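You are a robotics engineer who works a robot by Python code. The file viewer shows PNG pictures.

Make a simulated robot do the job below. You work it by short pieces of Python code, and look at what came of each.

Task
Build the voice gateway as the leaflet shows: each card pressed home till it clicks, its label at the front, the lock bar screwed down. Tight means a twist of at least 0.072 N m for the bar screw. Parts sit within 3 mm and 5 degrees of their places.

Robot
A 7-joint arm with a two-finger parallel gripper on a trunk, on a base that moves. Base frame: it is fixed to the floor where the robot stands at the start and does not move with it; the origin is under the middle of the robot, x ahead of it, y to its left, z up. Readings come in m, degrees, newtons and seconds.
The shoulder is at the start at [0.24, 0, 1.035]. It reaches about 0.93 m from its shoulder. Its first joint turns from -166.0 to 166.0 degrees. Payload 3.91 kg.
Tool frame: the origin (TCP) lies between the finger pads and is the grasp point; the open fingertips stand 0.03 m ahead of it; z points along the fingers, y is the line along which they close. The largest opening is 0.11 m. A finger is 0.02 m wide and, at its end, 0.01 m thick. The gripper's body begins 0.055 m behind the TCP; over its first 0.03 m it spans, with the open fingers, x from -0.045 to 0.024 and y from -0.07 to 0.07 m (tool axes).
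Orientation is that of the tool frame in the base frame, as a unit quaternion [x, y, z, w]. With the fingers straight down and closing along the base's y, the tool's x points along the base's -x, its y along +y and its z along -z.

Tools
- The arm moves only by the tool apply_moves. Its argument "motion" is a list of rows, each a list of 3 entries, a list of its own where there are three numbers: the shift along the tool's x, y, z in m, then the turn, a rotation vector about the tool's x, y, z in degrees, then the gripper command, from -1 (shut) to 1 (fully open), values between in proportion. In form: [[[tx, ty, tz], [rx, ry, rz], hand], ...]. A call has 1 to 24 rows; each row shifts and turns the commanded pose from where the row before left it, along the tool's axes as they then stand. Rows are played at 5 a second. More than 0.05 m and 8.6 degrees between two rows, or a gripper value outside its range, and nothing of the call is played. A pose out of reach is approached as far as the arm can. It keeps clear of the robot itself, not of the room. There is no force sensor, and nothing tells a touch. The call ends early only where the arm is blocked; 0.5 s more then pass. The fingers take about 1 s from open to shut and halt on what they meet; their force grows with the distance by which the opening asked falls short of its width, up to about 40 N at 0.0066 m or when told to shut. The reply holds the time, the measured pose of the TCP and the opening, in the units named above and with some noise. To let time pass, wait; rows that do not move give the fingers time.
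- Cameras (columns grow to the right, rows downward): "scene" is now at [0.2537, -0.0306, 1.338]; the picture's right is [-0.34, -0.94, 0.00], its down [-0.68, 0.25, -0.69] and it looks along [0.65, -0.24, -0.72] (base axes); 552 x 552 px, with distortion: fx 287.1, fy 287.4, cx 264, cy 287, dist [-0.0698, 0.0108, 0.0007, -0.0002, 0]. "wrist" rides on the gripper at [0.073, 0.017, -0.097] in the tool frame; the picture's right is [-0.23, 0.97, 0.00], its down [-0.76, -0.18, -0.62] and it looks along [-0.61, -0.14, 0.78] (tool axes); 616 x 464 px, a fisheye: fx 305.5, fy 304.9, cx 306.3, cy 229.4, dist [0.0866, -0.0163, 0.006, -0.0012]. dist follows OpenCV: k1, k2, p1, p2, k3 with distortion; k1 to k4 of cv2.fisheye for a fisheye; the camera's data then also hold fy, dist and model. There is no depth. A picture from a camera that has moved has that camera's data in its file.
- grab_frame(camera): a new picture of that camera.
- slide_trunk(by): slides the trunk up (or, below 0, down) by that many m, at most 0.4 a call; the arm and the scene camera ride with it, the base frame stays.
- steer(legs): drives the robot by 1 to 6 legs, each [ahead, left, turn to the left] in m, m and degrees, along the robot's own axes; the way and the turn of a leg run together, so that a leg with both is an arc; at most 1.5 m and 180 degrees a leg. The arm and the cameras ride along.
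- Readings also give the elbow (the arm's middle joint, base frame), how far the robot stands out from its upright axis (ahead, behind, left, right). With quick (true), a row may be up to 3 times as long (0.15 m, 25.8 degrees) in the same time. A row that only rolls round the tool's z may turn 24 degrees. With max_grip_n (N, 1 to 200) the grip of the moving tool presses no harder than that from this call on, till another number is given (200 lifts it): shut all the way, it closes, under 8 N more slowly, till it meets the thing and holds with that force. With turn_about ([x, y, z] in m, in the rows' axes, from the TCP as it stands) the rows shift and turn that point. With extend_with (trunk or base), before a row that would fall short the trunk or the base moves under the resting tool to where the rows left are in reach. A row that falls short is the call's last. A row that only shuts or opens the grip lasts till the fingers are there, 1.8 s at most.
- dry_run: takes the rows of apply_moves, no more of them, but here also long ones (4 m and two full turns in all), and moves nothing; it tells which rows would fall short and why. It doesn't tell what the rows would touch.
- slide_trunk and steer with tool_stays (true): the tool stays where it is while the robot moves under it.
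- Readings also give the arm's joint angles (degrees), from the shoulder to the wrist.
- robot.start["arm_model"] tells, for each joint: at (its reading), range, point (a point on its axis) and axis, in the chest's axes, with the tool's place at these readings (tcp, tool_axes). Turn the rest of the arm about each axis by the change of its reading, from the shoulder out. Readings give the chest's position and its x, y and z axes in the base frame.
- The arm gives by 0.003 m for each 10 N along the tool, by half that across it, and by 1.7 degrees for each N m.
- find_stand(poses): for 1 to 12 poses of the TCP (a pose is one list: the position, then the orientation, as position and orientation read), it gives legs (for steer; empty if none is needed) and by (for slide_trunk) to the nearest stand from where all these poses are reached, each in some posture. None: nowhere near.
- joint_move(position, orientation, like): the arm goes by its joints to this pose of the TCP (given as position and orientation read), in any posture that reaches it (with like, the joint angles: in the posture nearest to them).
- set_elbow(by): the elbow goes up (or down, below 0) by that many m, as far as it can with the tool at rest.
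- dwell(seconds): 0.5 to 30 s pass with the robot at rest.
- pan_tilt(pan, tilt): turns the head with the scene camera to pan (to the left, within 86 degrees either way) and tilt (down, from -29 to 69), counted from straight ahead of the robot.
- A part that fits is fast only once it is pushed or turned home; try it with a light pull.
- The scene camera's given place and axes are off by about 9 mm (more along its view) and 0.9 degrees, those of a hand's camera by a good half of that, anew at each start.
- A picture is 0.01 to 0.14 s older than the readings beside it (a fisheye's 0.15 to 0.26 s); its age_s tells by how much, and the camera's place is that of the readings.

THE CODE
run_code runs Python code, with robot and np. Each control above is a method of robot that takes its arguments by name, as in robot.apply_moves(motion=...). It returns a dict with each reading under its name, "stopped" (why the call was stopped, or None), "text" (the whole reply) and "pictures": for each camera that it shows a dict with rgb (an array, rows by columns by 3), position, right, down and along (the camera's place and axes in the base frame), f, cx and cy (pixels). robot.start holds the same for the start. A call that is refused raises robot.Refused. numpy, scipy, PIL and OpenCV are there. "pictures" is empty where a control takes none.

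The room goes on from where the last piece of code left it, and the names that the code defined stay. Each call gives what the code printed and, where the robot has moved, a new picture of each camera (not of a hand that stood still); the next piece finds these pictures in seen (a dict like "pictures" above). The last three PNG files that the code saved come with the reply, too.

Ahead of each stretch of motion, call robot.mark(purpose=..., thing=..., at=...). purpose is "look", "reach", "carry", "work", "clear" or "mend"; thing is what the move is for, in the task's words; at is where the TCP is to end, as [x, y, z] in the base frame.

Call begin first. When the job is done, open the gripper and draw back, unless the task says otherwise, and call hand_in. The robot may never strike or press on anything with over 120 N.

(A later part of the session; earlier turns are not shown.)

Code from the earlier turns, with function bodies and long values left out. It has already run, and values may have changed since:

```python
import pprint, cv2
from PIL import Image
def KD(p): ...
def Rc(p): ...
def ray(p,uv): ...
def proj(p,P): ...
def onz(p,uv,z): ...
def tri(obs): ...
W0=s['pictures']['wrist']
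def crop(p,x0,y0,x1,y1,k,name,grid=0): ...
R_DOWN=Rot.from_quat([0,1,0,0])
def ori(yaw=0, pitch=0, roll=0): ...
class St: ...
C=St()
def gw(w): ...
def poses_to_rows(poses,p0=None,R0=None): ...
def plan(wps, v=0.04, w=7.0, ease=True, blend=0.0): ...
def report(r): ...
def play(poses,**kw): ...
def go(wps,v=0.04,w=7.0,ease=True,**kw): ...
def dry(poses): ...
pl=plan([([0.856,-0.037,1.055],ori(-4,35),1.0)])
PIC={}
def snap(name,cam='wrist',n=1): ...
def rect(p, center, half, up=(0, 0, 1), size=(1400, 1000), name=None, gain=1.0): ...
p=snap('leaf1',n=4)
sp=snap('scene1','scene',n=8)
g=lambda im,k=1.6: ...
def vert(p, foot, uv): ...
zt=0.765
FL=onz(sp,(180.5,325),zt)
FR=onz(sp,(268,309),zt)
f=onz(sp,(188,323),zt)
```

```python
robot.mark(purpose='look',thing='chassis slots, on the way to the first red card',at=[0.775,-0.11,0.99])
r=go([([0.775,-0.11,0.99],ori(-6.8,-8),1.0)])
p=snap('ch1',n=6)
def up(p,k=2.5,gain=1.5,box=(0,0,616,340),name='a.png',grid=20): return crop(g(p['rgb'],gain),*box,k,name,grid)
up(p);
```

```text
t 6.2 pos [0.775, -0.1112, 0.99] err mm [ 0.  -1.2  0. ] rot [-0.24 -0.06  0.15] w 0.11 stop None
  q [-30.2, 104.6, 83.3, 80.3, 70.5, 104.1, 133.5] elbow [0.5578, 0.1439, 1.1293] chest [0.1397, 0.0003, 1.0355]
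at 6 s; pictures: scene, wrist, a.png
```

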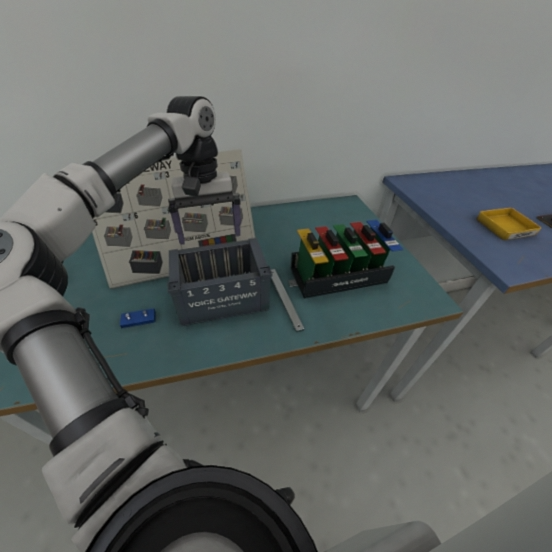

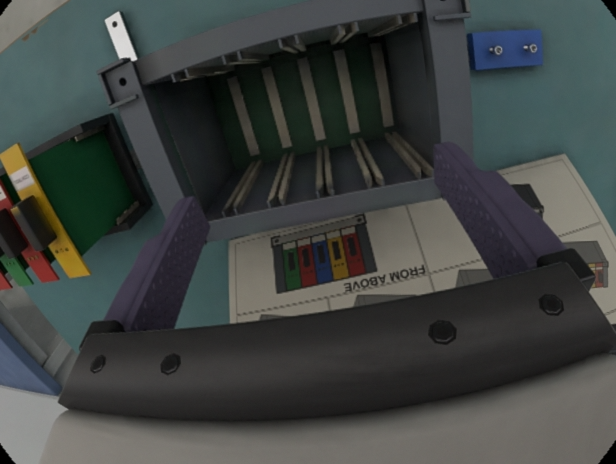

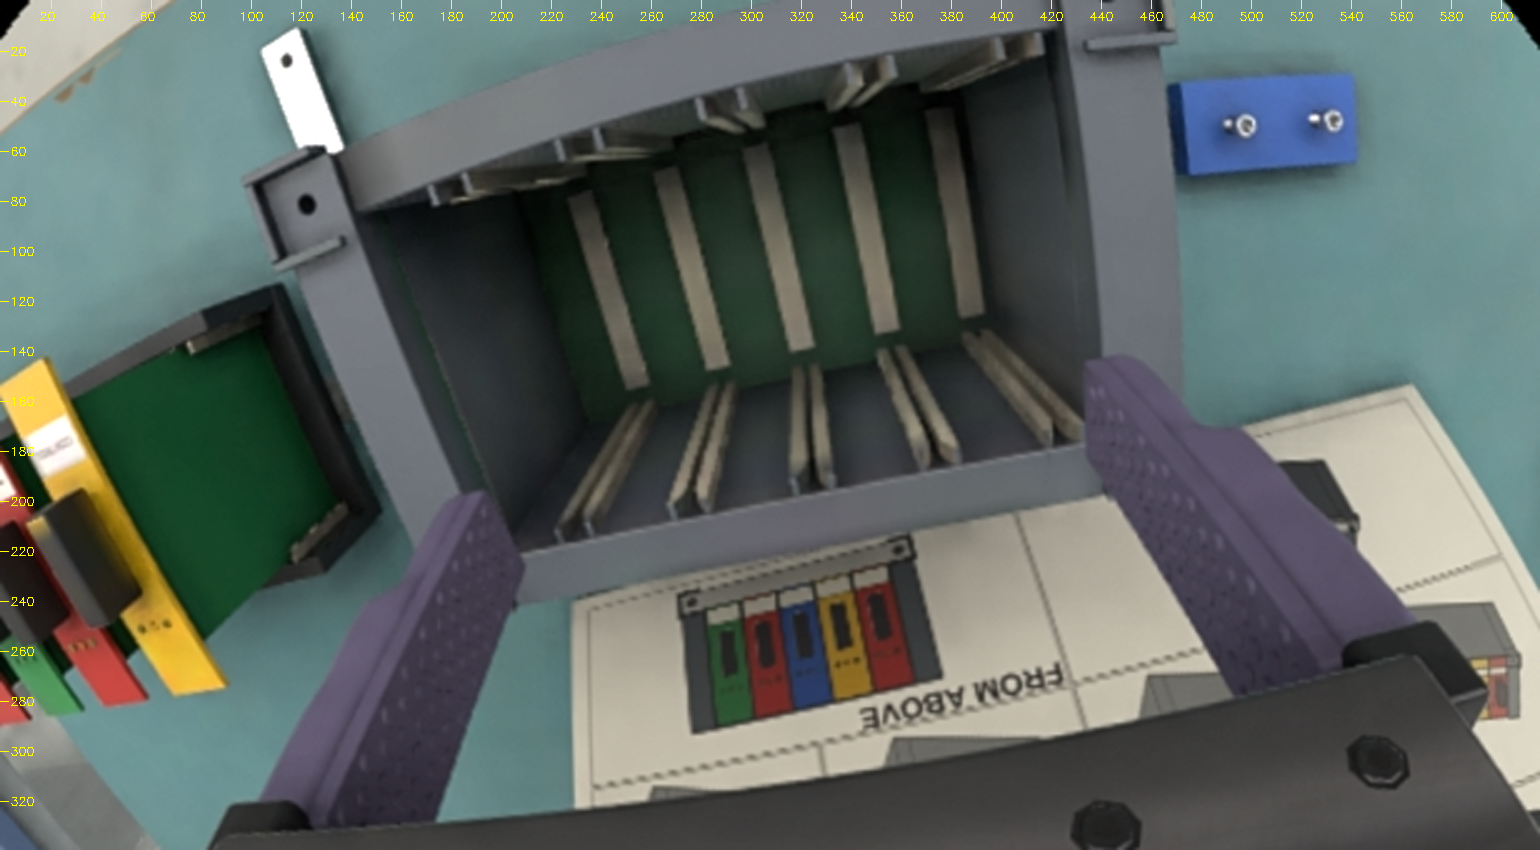

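```python
print({a:b for a,b in p.items() if a not in('rgb','cmd')})
for nm in ('leaf1','ch1'):
    q=PIC[nm]; cp,cR=q['cmd']; print(cR.inv().apply(q['position']-cp), cR.inv().as_matrix()@Rc(q))
print(R_DOWN.inv().as_matrix()@Rc(W0))
def ortho(p,c,half,z,yaw=-6.8,res=0.0002,name=None,gain=1.4,tick=0.01):
    # top view; up in the picture = chassis 'ahead', left = left. ticks in mm from c
    hx,hy=half if hasattr(half,'__len__') else (half,half)
    H=int(2*hx/res);W=int(2*hy/res); a=np.radians(yaw); ex=np.array([np.cos(a),np.sin(a),0]);ey=np.array([-np.sin(a),np.cos(a),0])
    u,v=np.meshgrid(np.arange(W),np.arange(H))
    P=np.array([c[0],c[1],z])+(hx-v*res)[...,None]*ex+(hy-u*res)[...,None]*ey
    uv=proj(p,P.reshape(-1,3)).reshape(H,W,2).astype(np.float32)
    im=g(cv2.remap(p['rgb'],uv[...,0],uv[...,1],cv2.INTER_CUBIC),gain)
    if tick:
        for t in np.arange(-int(hy/tick),int(hy/tick)+1)*tick:
            X=int(round((hy-t)/res)); cv2.line(im,(X,0),(X,10),(255,255,0),1); cv2.line(im,(X,H-10),(X,H),(255,255,0),1); cv2.putText(im,'%d'%round(t*1e3),(X-10,22),0,.4,(255,255,0),1)
        for t in np.arange(-int(hx/tick),int(hx/tick)+1)*tick:
            Y=int(round((hx-t)/res)); cv2.line(im,(0,Y),(10,Y),(255,255,0),1); cv2.line(im,(W-10,Y),(W,Y),(255,255,0),1); cv2.putText(im,'%d'%round(t*1e3),(12,Y+4),0,.4,(255,255,0),1)
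    if name: Image.fromarray(im).save(name)
    return im
ortho(p,(0.76,-0.10),(0.1,0.15),0.885,name='a.png')
print(tri([(sp,(264.5,271.5)),(p,(122.3,81.3))]))
print(tri([(sp,(298.2,326)),(p,(114.2,23.6)),(W0,(382,243.5))]))
crop(g(p['rgb'],1.2),460,15,560,80,12,'b.png',10);
```

```text
{'position': array([ 0.7179, -0.088 ,  1.0978]), 'right': array([ 0.3387,  0.9403, -0.0352]), 'down': array([ 0.8134, -0.2737,  0.5133]), 'along': array([ 0.4731, -0.2025, -0.8575]), 'f': 305.5, 'cx': 306.3, 'cy': 229.4, 'fy': 304.9, 'dist': array([ 0.0866, -0.0163,  0.006 , -0.0012]), 'model': 'fisheye', 'age_s': 0.183}
[ 0.072   0.0148 -0.0961] [[-0.2233 -0.7646 -0.6047]
 [ 0.9748 -0.1748 -0.1389]
 [ 0.0006 -0.6204  0.7843]]
[ 0.0737  0.0151 -0.0985] [[-0.2277 -0.7605 -0.6083]
 [ 0.9738 -0.1755 -0.1451]
 [ 0.0035 -0.6252  0.7804]]
[[-0.2259 -0.7614 -0.6077]
 [ 0.9741 -0.1767 -0.1407]
 [-0.0002 -0.6237  0.7816]]
(array([ 0.6796, -0.1937,  0.9178]), [array([ 2.5, -2.4]), array([ 9.7, -7.2])])
(array([ 0.5982, -0.2517,  0.7936]), [array([ 3.8, -1.3]), array([ 7.6, -3.4]), array([1.2, 1.1])])
at 6 s; pictures: a.png, b.png
```

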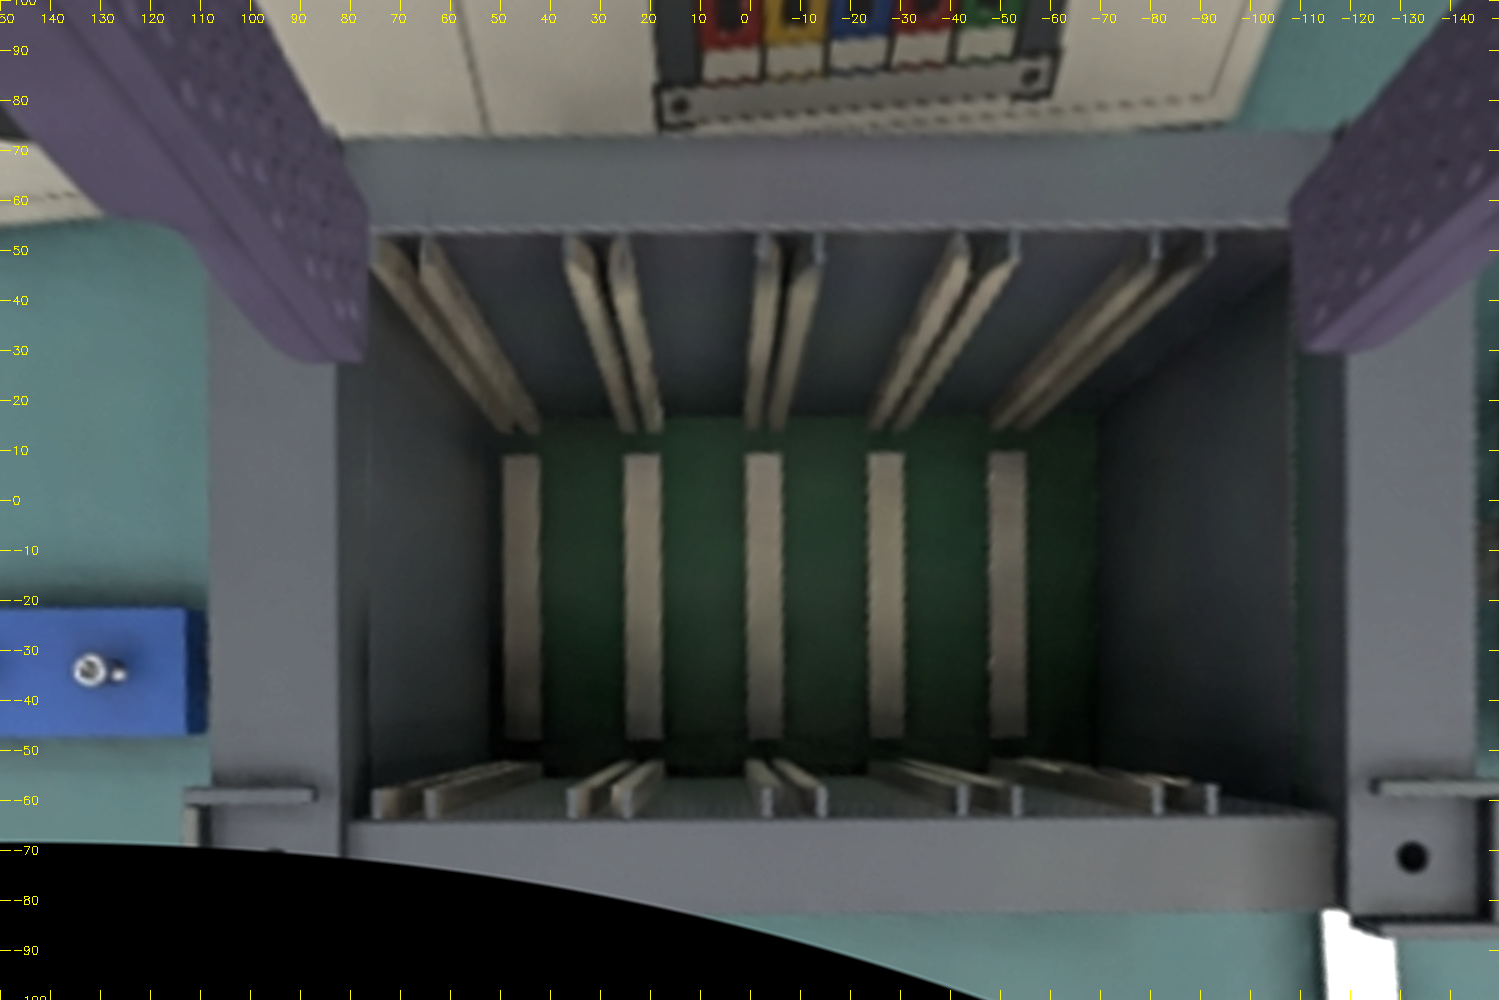

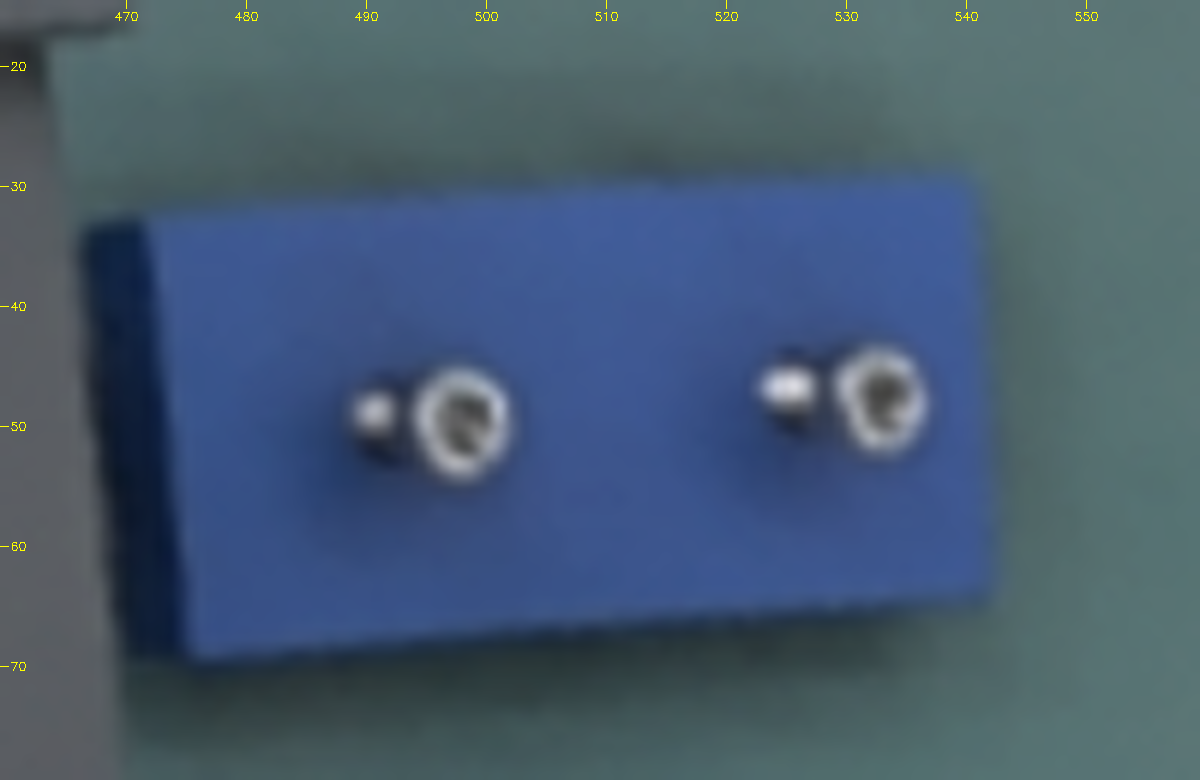

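```python
for i in range(3):
    q=robot.grab_frame(camera='wrist'); print(q['pictures']['wrist']['position'],q['pictures']['wrist']['along'],q.get('position'),q.get('orientation'))
sp2=snap('scene2','scene',n=4)
robot.mark(purpose='reach',thing='first red card',at=[0.735,-0.27,0.99])
r=go([([0.735,-0.27,0.99],ori(-6.8,0),gw(0.06))])
p=snap('B',n=6); up(p);
```

```text
[ 0.7179 -0.088   1.0978] [ 0.4731 -0.2025 -0.8575] None None
[ 0.7179 -0.088   1.0978] [ 0.4731 -0.2025 -0.8575] None None
[ 0.7179 -0.088   1.0978] [ 0.4731 -0.2025 -0.8575] None None
t 7.9 pos [0.7352, -0.2707, 0.9882] err mm [ 0.2 -0.7 -1.8] rot [-0.12 -0.11  0.15] w 0.0605 stop None
  q [-14.6, 106.5, 84.6, 82.9, 74.3, 97.1, 116.6] elbow [0.5788, 0.0541, 1.1417] chest [0.1397, 0.0004, 1.0355]
at 8 s; pictures: scene, wrist, a.png
```

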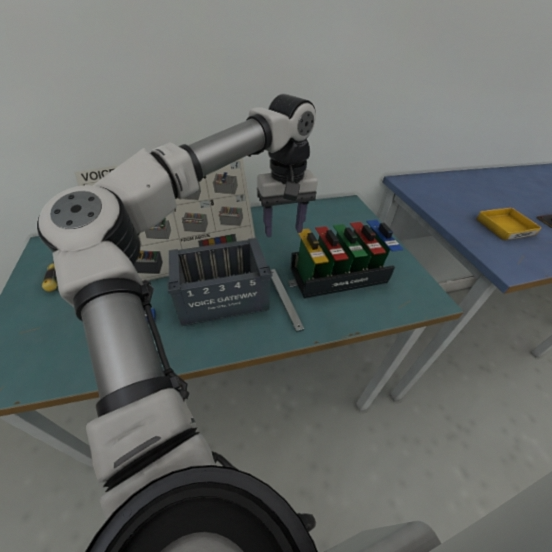

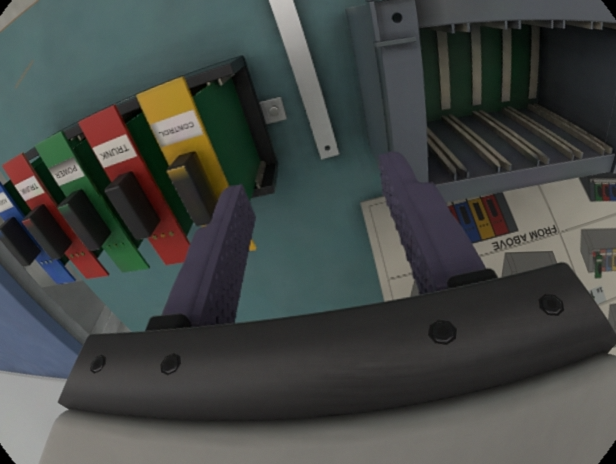

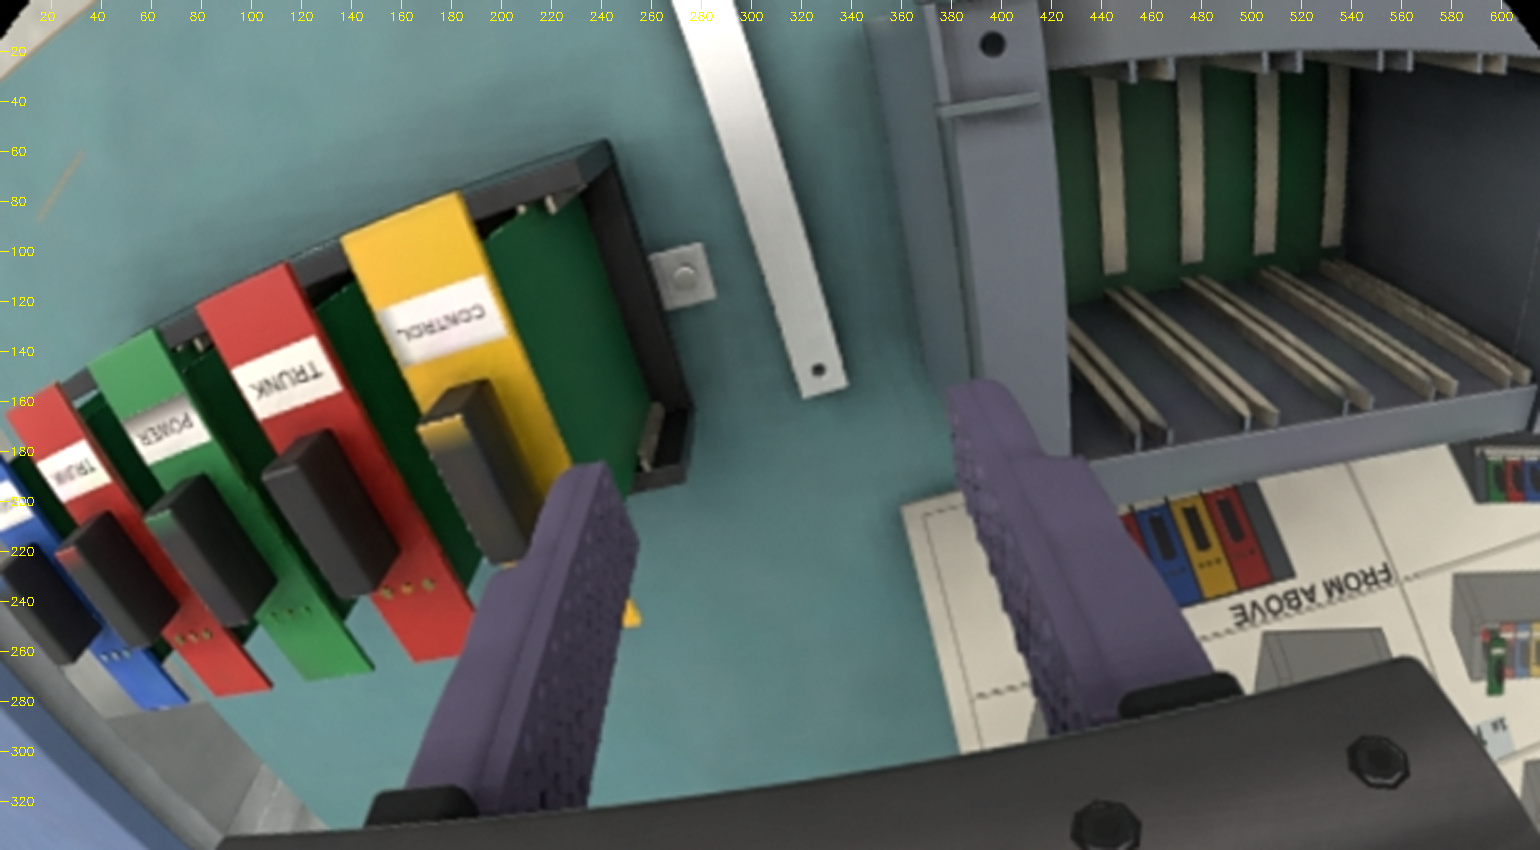

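```python
A=PIC['ch1'];B=PIC['B']
print(tri([(A,(122.3,81.3)),(B,(396.4,17.3))]))
print('yel FL',tri([(A,(17.7,142.5)),(B,(182.5,76))]))
print('yel BL',tri([(A,(90.7,273.5)),(B,(255.5,249.5))]))
print('red BL',tri([(A,(58.5,278)),(B,(189.5,261.5))]))
print('red BR',tri([(A,(42,282)),(B,(165.5,264))]))
print('leaf BR',tri([(A,(228,239.7)),(B,(359.8,202))]))
print('conn2',tri([(A,(359,132)),(B,(509.5,100.5))]))
crop(g(A['rgb'],1.8),90,0,290,150,8,'a.png',10)
crop(g(A['rgb'],1.8),280,0,480,150,8,'b.png',10)
crop(g(A['rgb'],1.8),200,120,450,250,6,'c.png',10);
```

```text
(array([ 0.679 , -0.2025,  0.9169]), [array([-0.3, -1.7]), array([-0.1,  2.1])])
yel FL (array([ 0.6683, -0.32  ,  0.9164]), [array([-0.2, -1.3]), array([0.2, 1.9])])
yel BL (array([ 0.7988, -0.3351,  0.9164]), [array([ 0.1, -0.4]), array([-0. ,  0.5])])
red BL (array([ 0.7963, -0.398 ,  0.9095]), [array([-0.2,  1.2]), array([ 0.1, -1.5])])
red BR (array([ 0.7897, -0.4174,  0.9155]), [array([ 0.1, -0.6]), array([-0. ,  0.8])])
leaf BR (array([ 0.8666, -0.2531,  0.7967]), [array([ 0. , -0.7]), array([-0. ,  0.7])])
conn2 (array([ 0.7924, -0.0715,  0.8007]), [array([ 0. , -1.7]), array([-0.2,  1.6])])
at 8 s; pictures: a.png, b.png, c.png
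```

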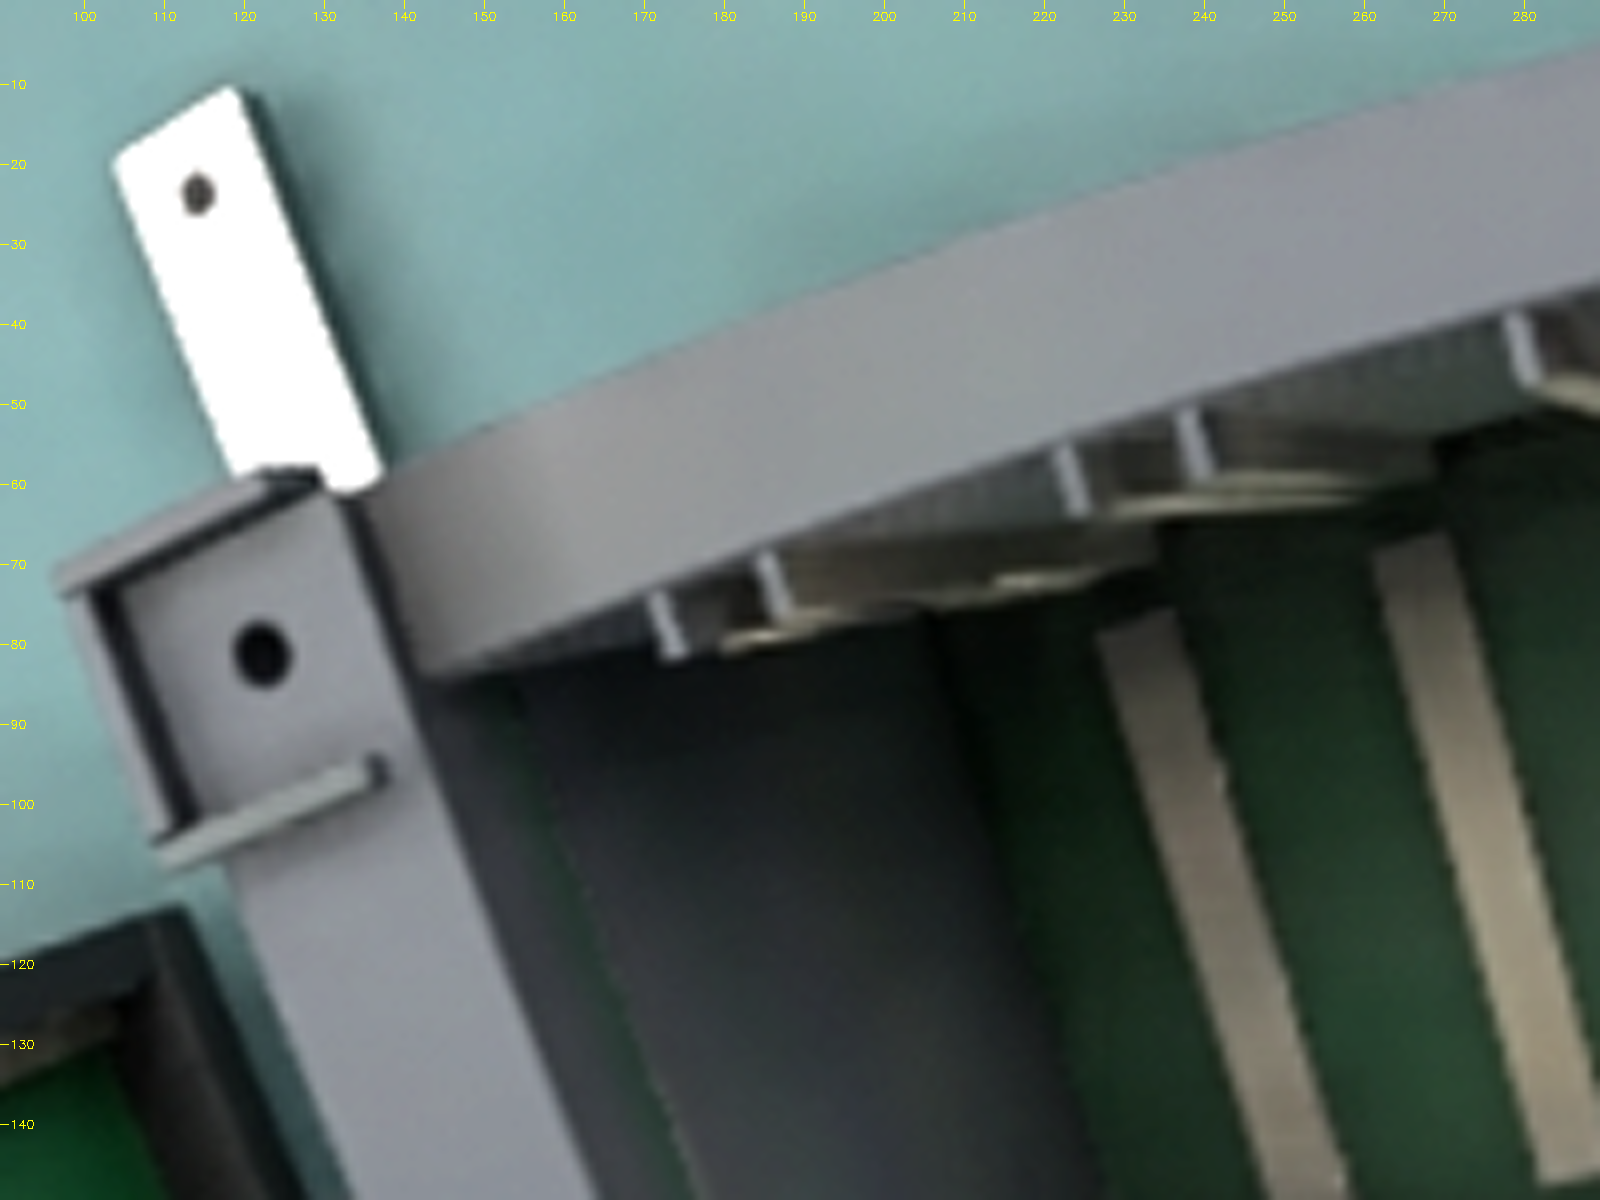

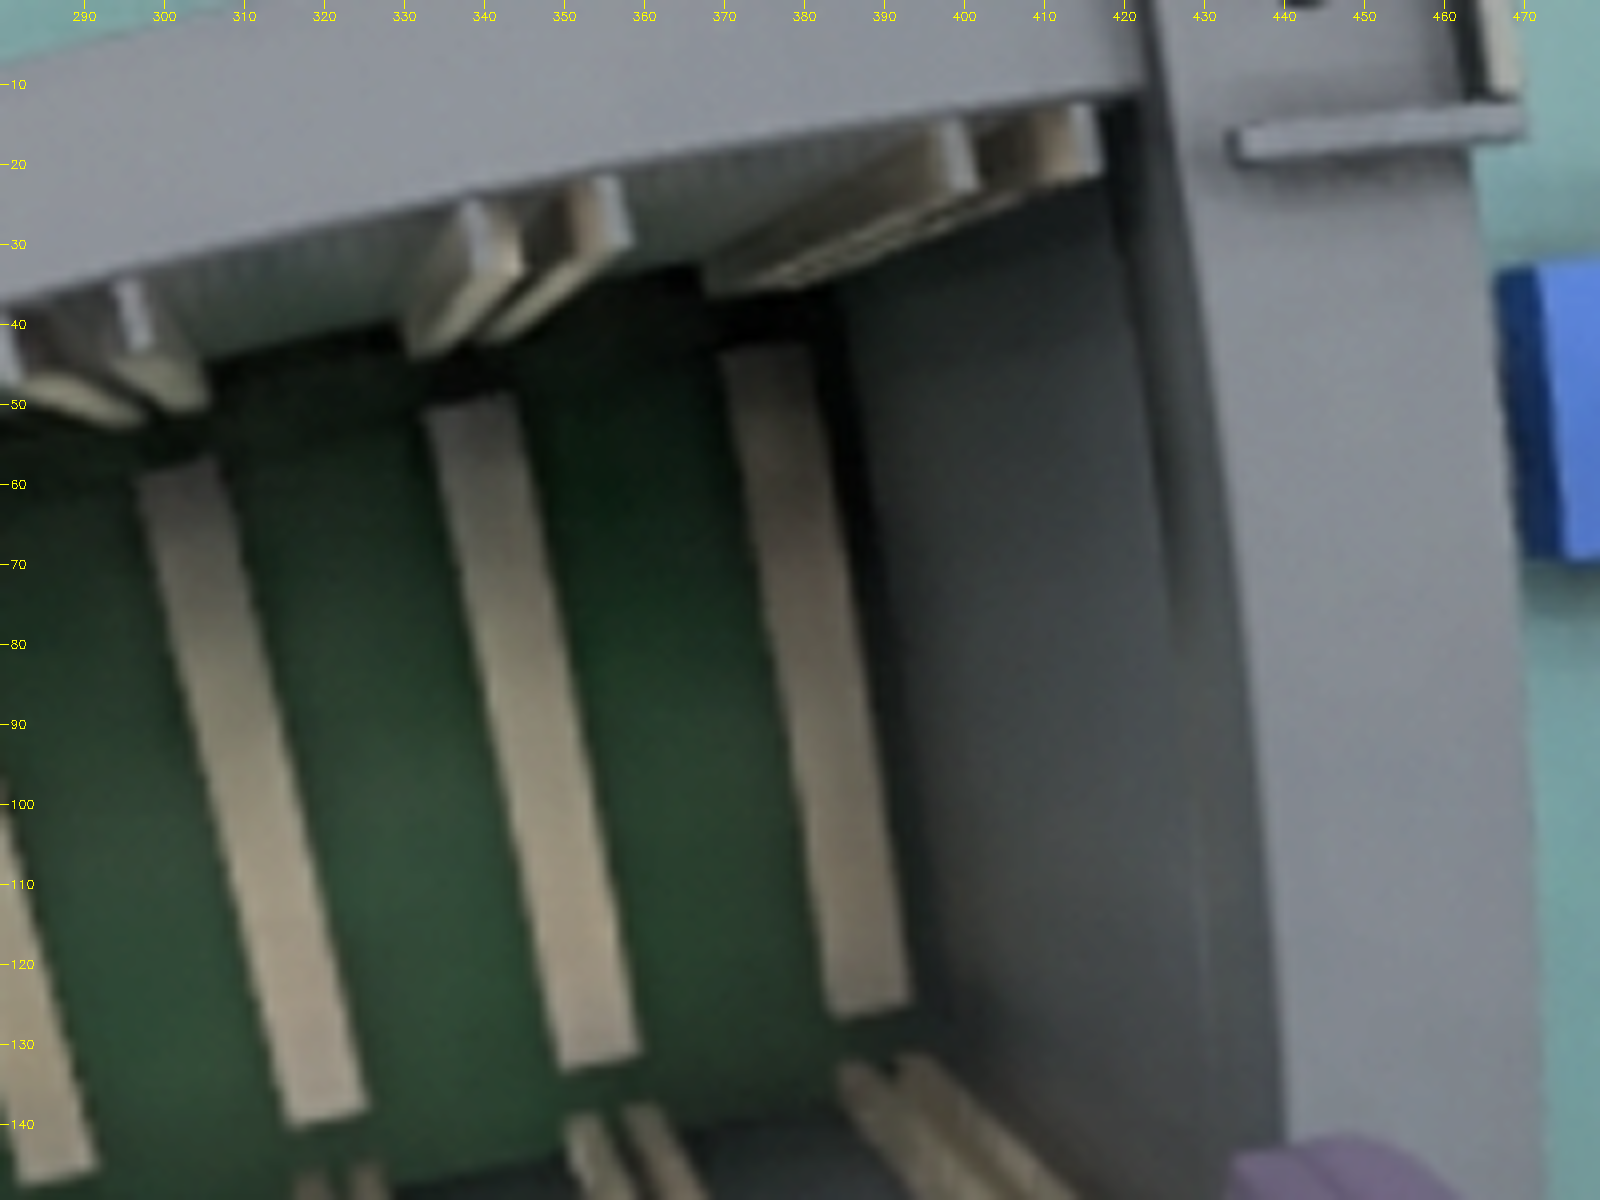

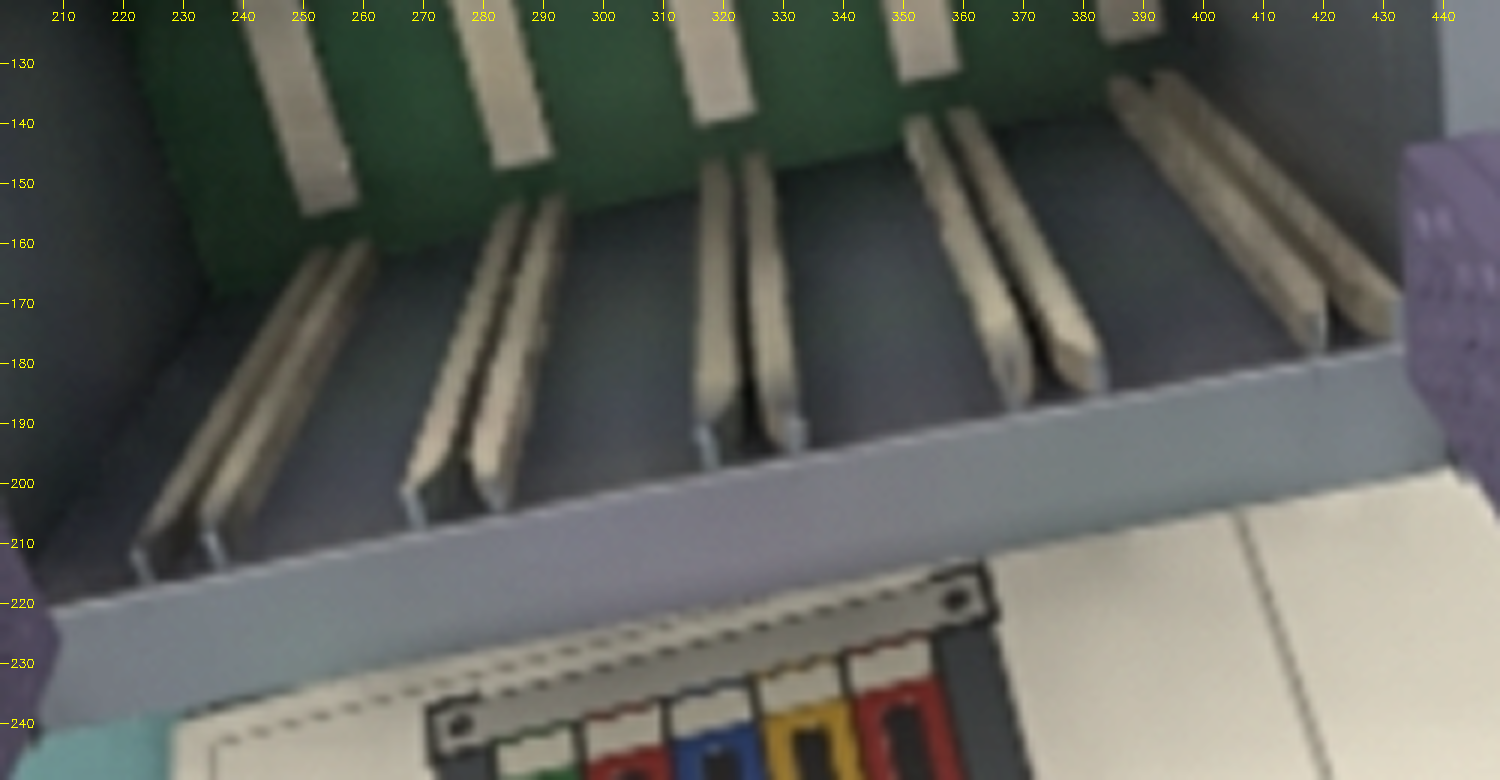

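```python
crop(g(B['rgb'],1.8),340,0,540,130,8,'a.png',10)
crop(g(B['rgb'],1.8),416,80,616,210,8,'b.png',10)
crop(g(B['rgb'],1.5),70,50,350,280,6,'c.png',10);
```

```text
at 8 s; pictures: a.png, b.png, c.png
```

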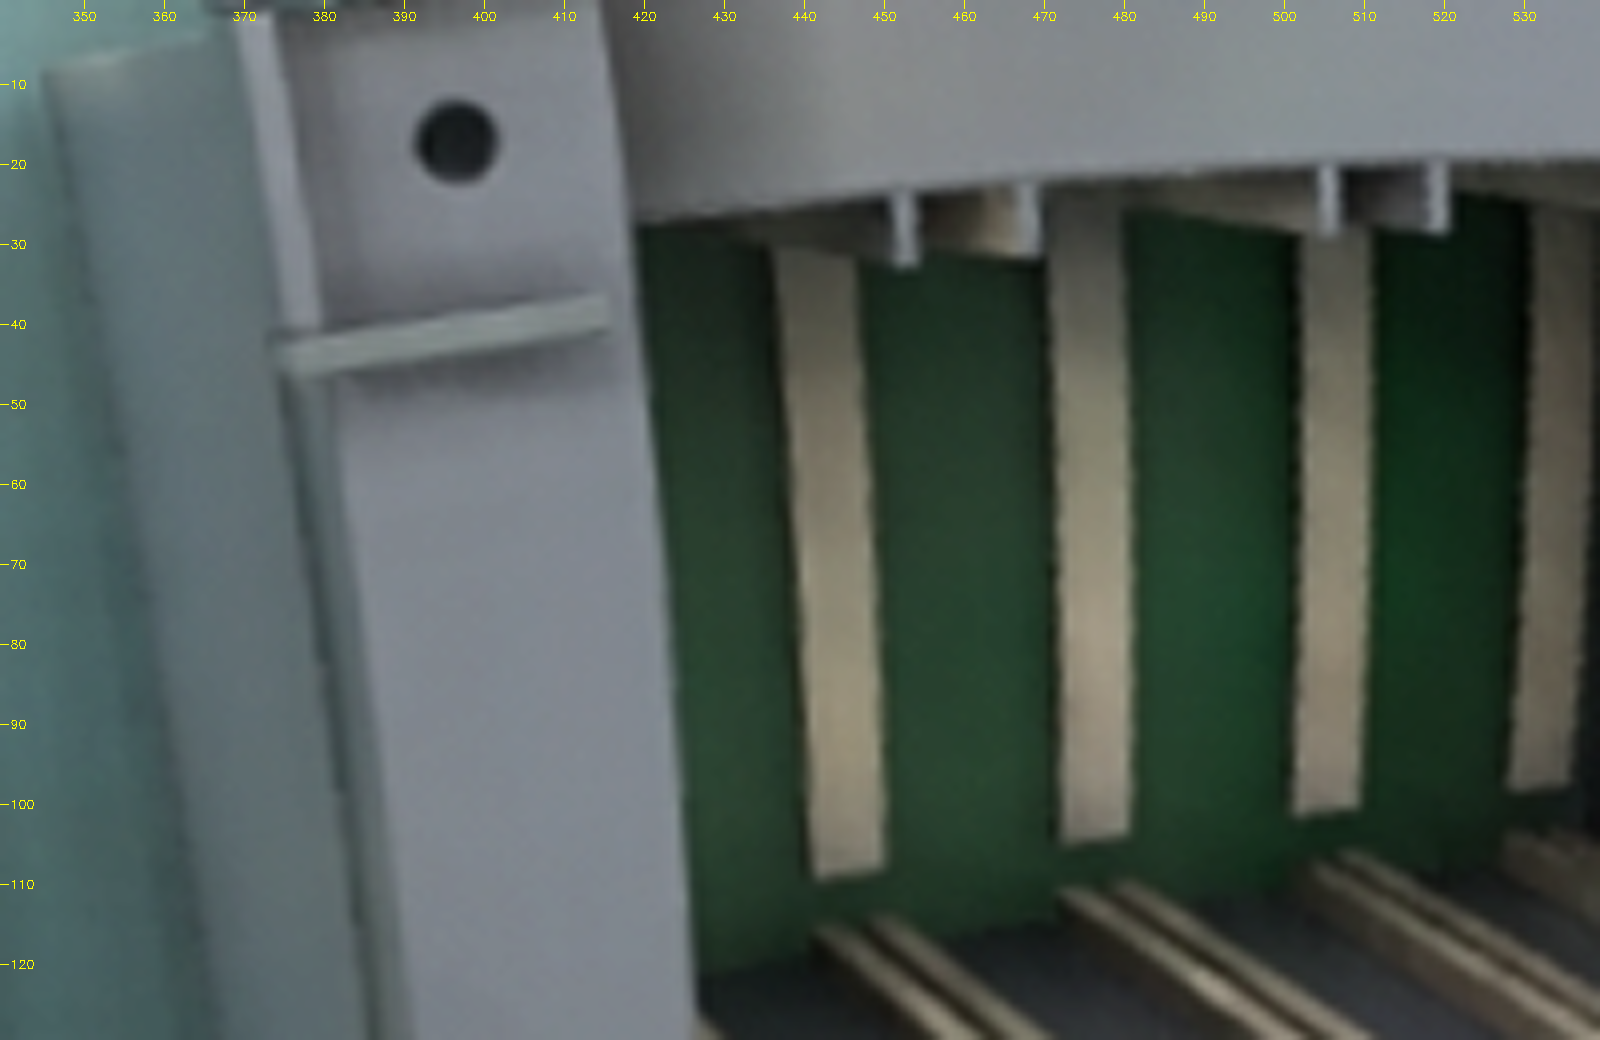

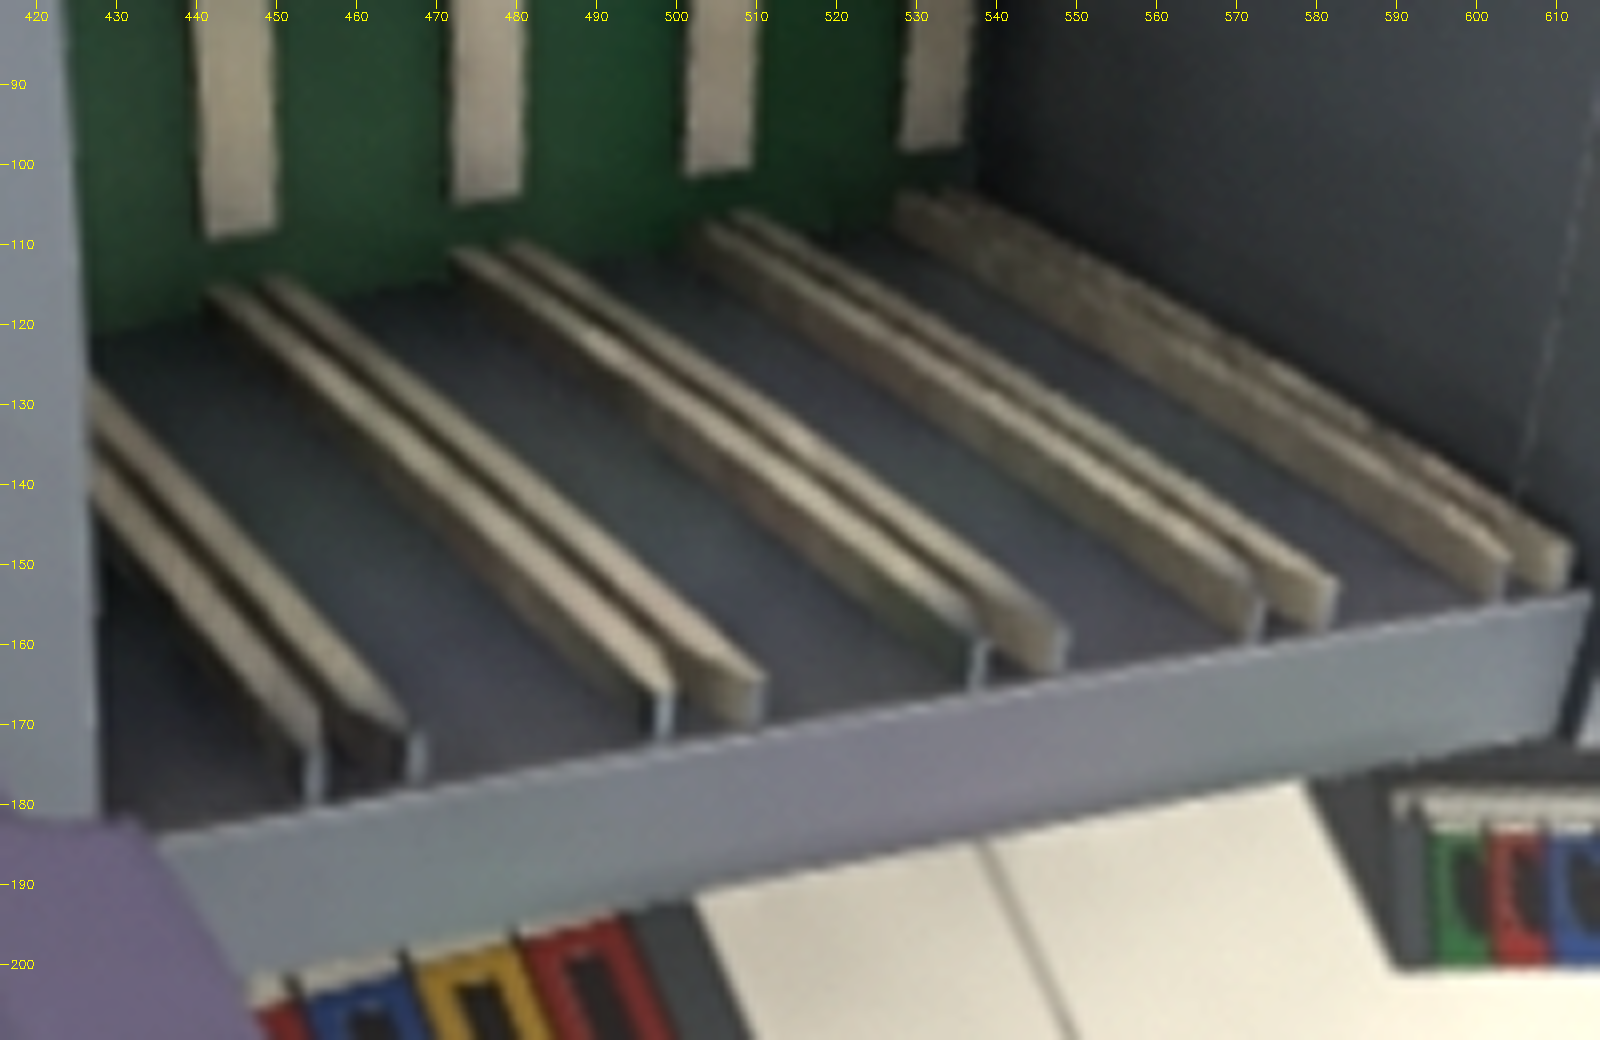

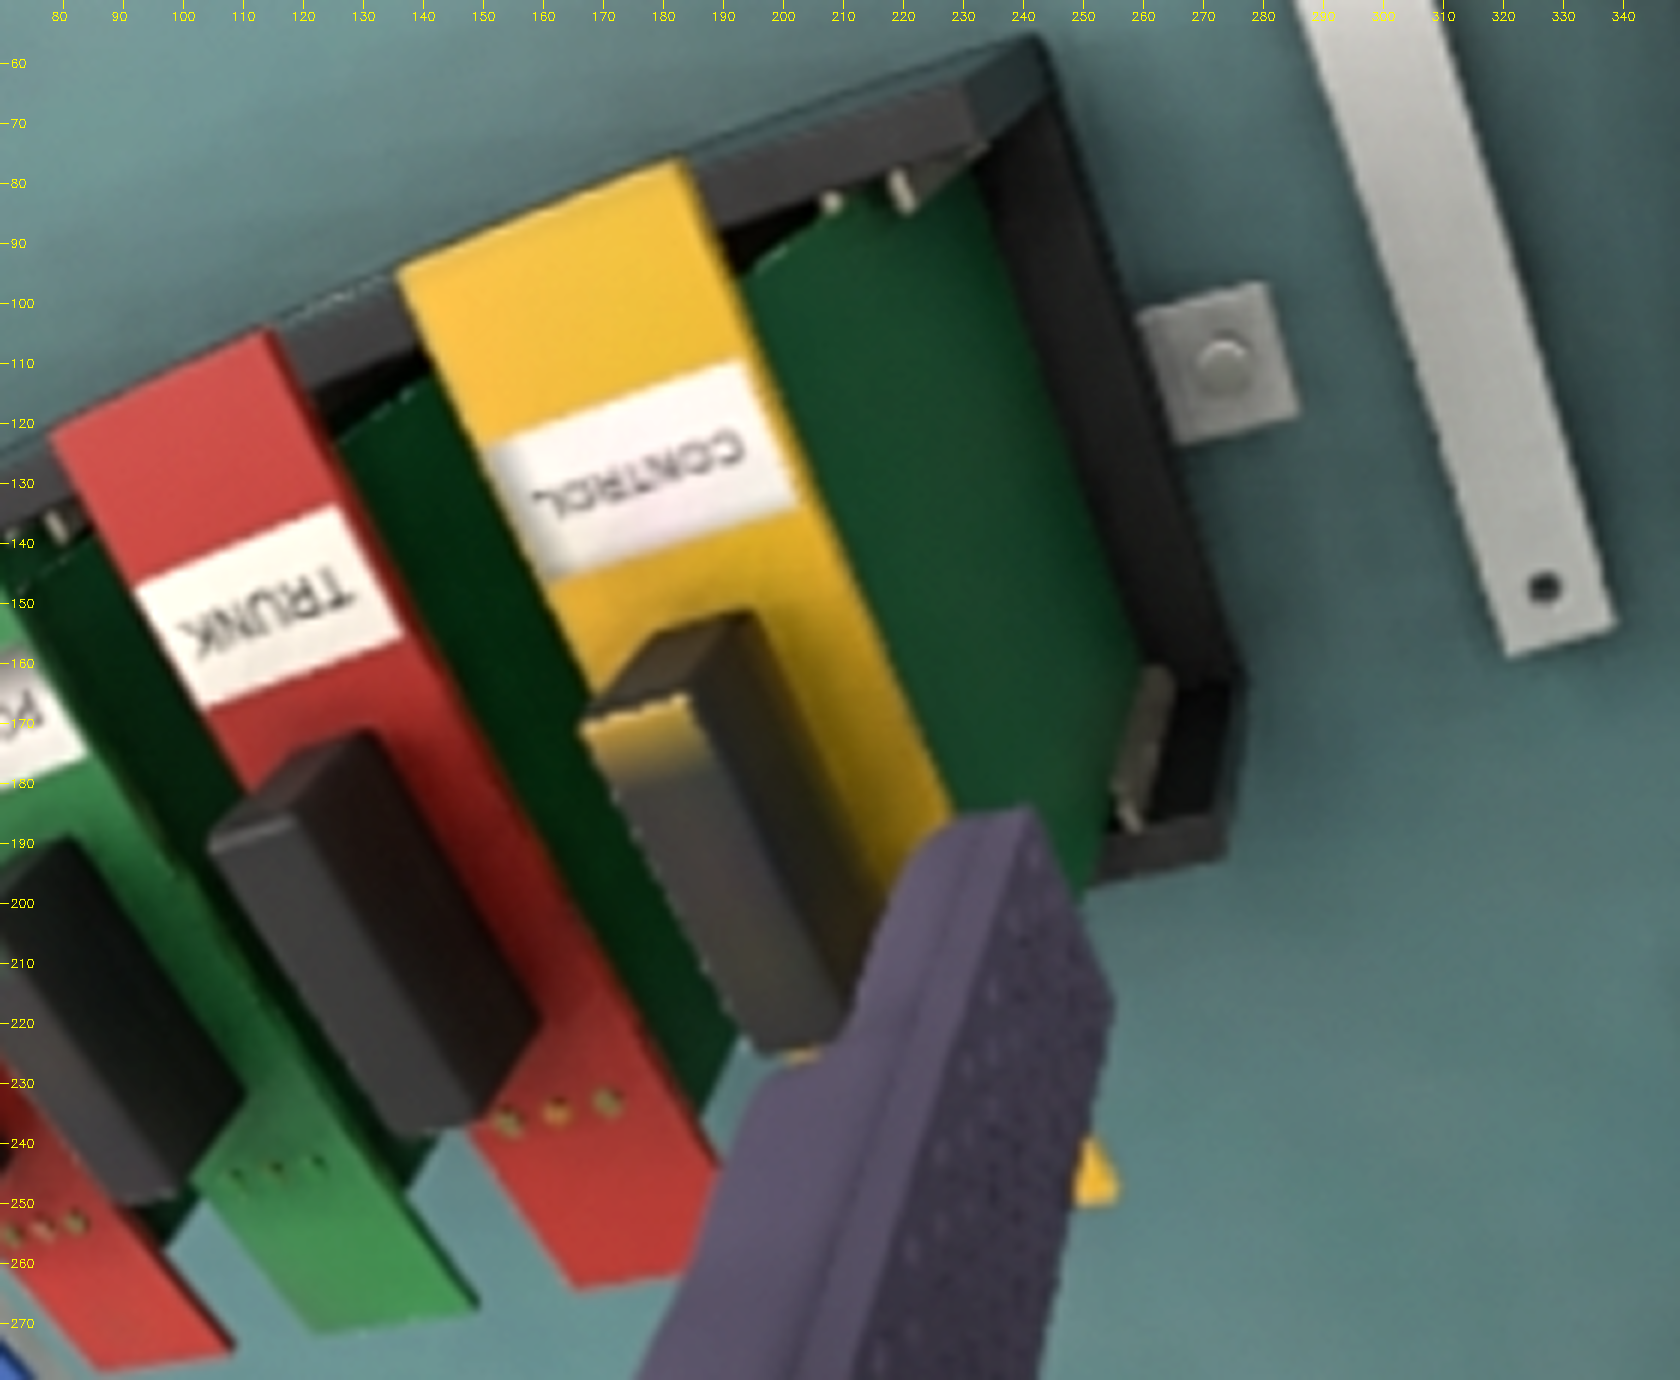

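```python
c=onz(B,[(113,104),(78,122),(165.5,264)],0.9165);print(c)
print('base',onz(B,[(131.5,171),(160,219.5)],0.9165))
for z in (0.93,0.935,0.94): print(z,onz(B,[(119.5,187),(104,191.5),(150,236),(136,239)],z))
```

```text
[[ 0.6616 -0.3693  0.9165]
 [ 0.6588 -0.4013  0.9165]
 [ 0.7883 -0.4158  0.9165]]
base [[ 0.7055 -0.386   0.9165]
 [ 0.7476 -0.3906  0.9165]]
0.93 [[ 0.7083 -0.391   0.93  ]
 [ 0.7063 -0.4051  0.93  ]
 [ 0.7506 -0.3962  0.93  ]
 [ 0.7491 -0.4094  0.93  ]]
0.935 [[ 0.7069 -0.3864  0.935 ]
 [ 0.705  -0.4     0.935 ]
 [ 0.7479 -0.3914  0.935 ]
 [ 0.7464 -0.4042  0.935 ]]
0.94 [[ 0.7055 -0.3818  0.94  ]
 [ 0.7036 -0.3949  0.94  ]
 [ 0.7451 -0.3866  0.94  ]
 [ 0.7437 -0.399   0.94  ]]
at 8 s; pictures: none, as the robot has not moved
```

```python
robot.mark(purpose='reach',thing='first red card',at=[0.727,-0.395,0.985])
r=go([([0.727,-0.395,0.985],ori(-6.8,0),gw(0.036))])
p=snap('C',n=6); Cc=p; up(p)
crop(g(p['rgb'],1.5),200,20,440,290,5,'b.png',10);
```

```text
t 9.3 pos [0.728, -0.3958, 0.9848] err mm [ 1.  -0.8 -0.2] rot [0.01 0.11 0.15] w 0.0358 stop None
  q [6.0, 105.6, 88.7, 64.0, 76.3, 98.1, 115.6] elbow [0.5808, -0.0713, 1.1315] chest [0.1397, 0.0004, 1.0355]
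at 9 s; pictures: scene, wrist, a.png, b.png
```

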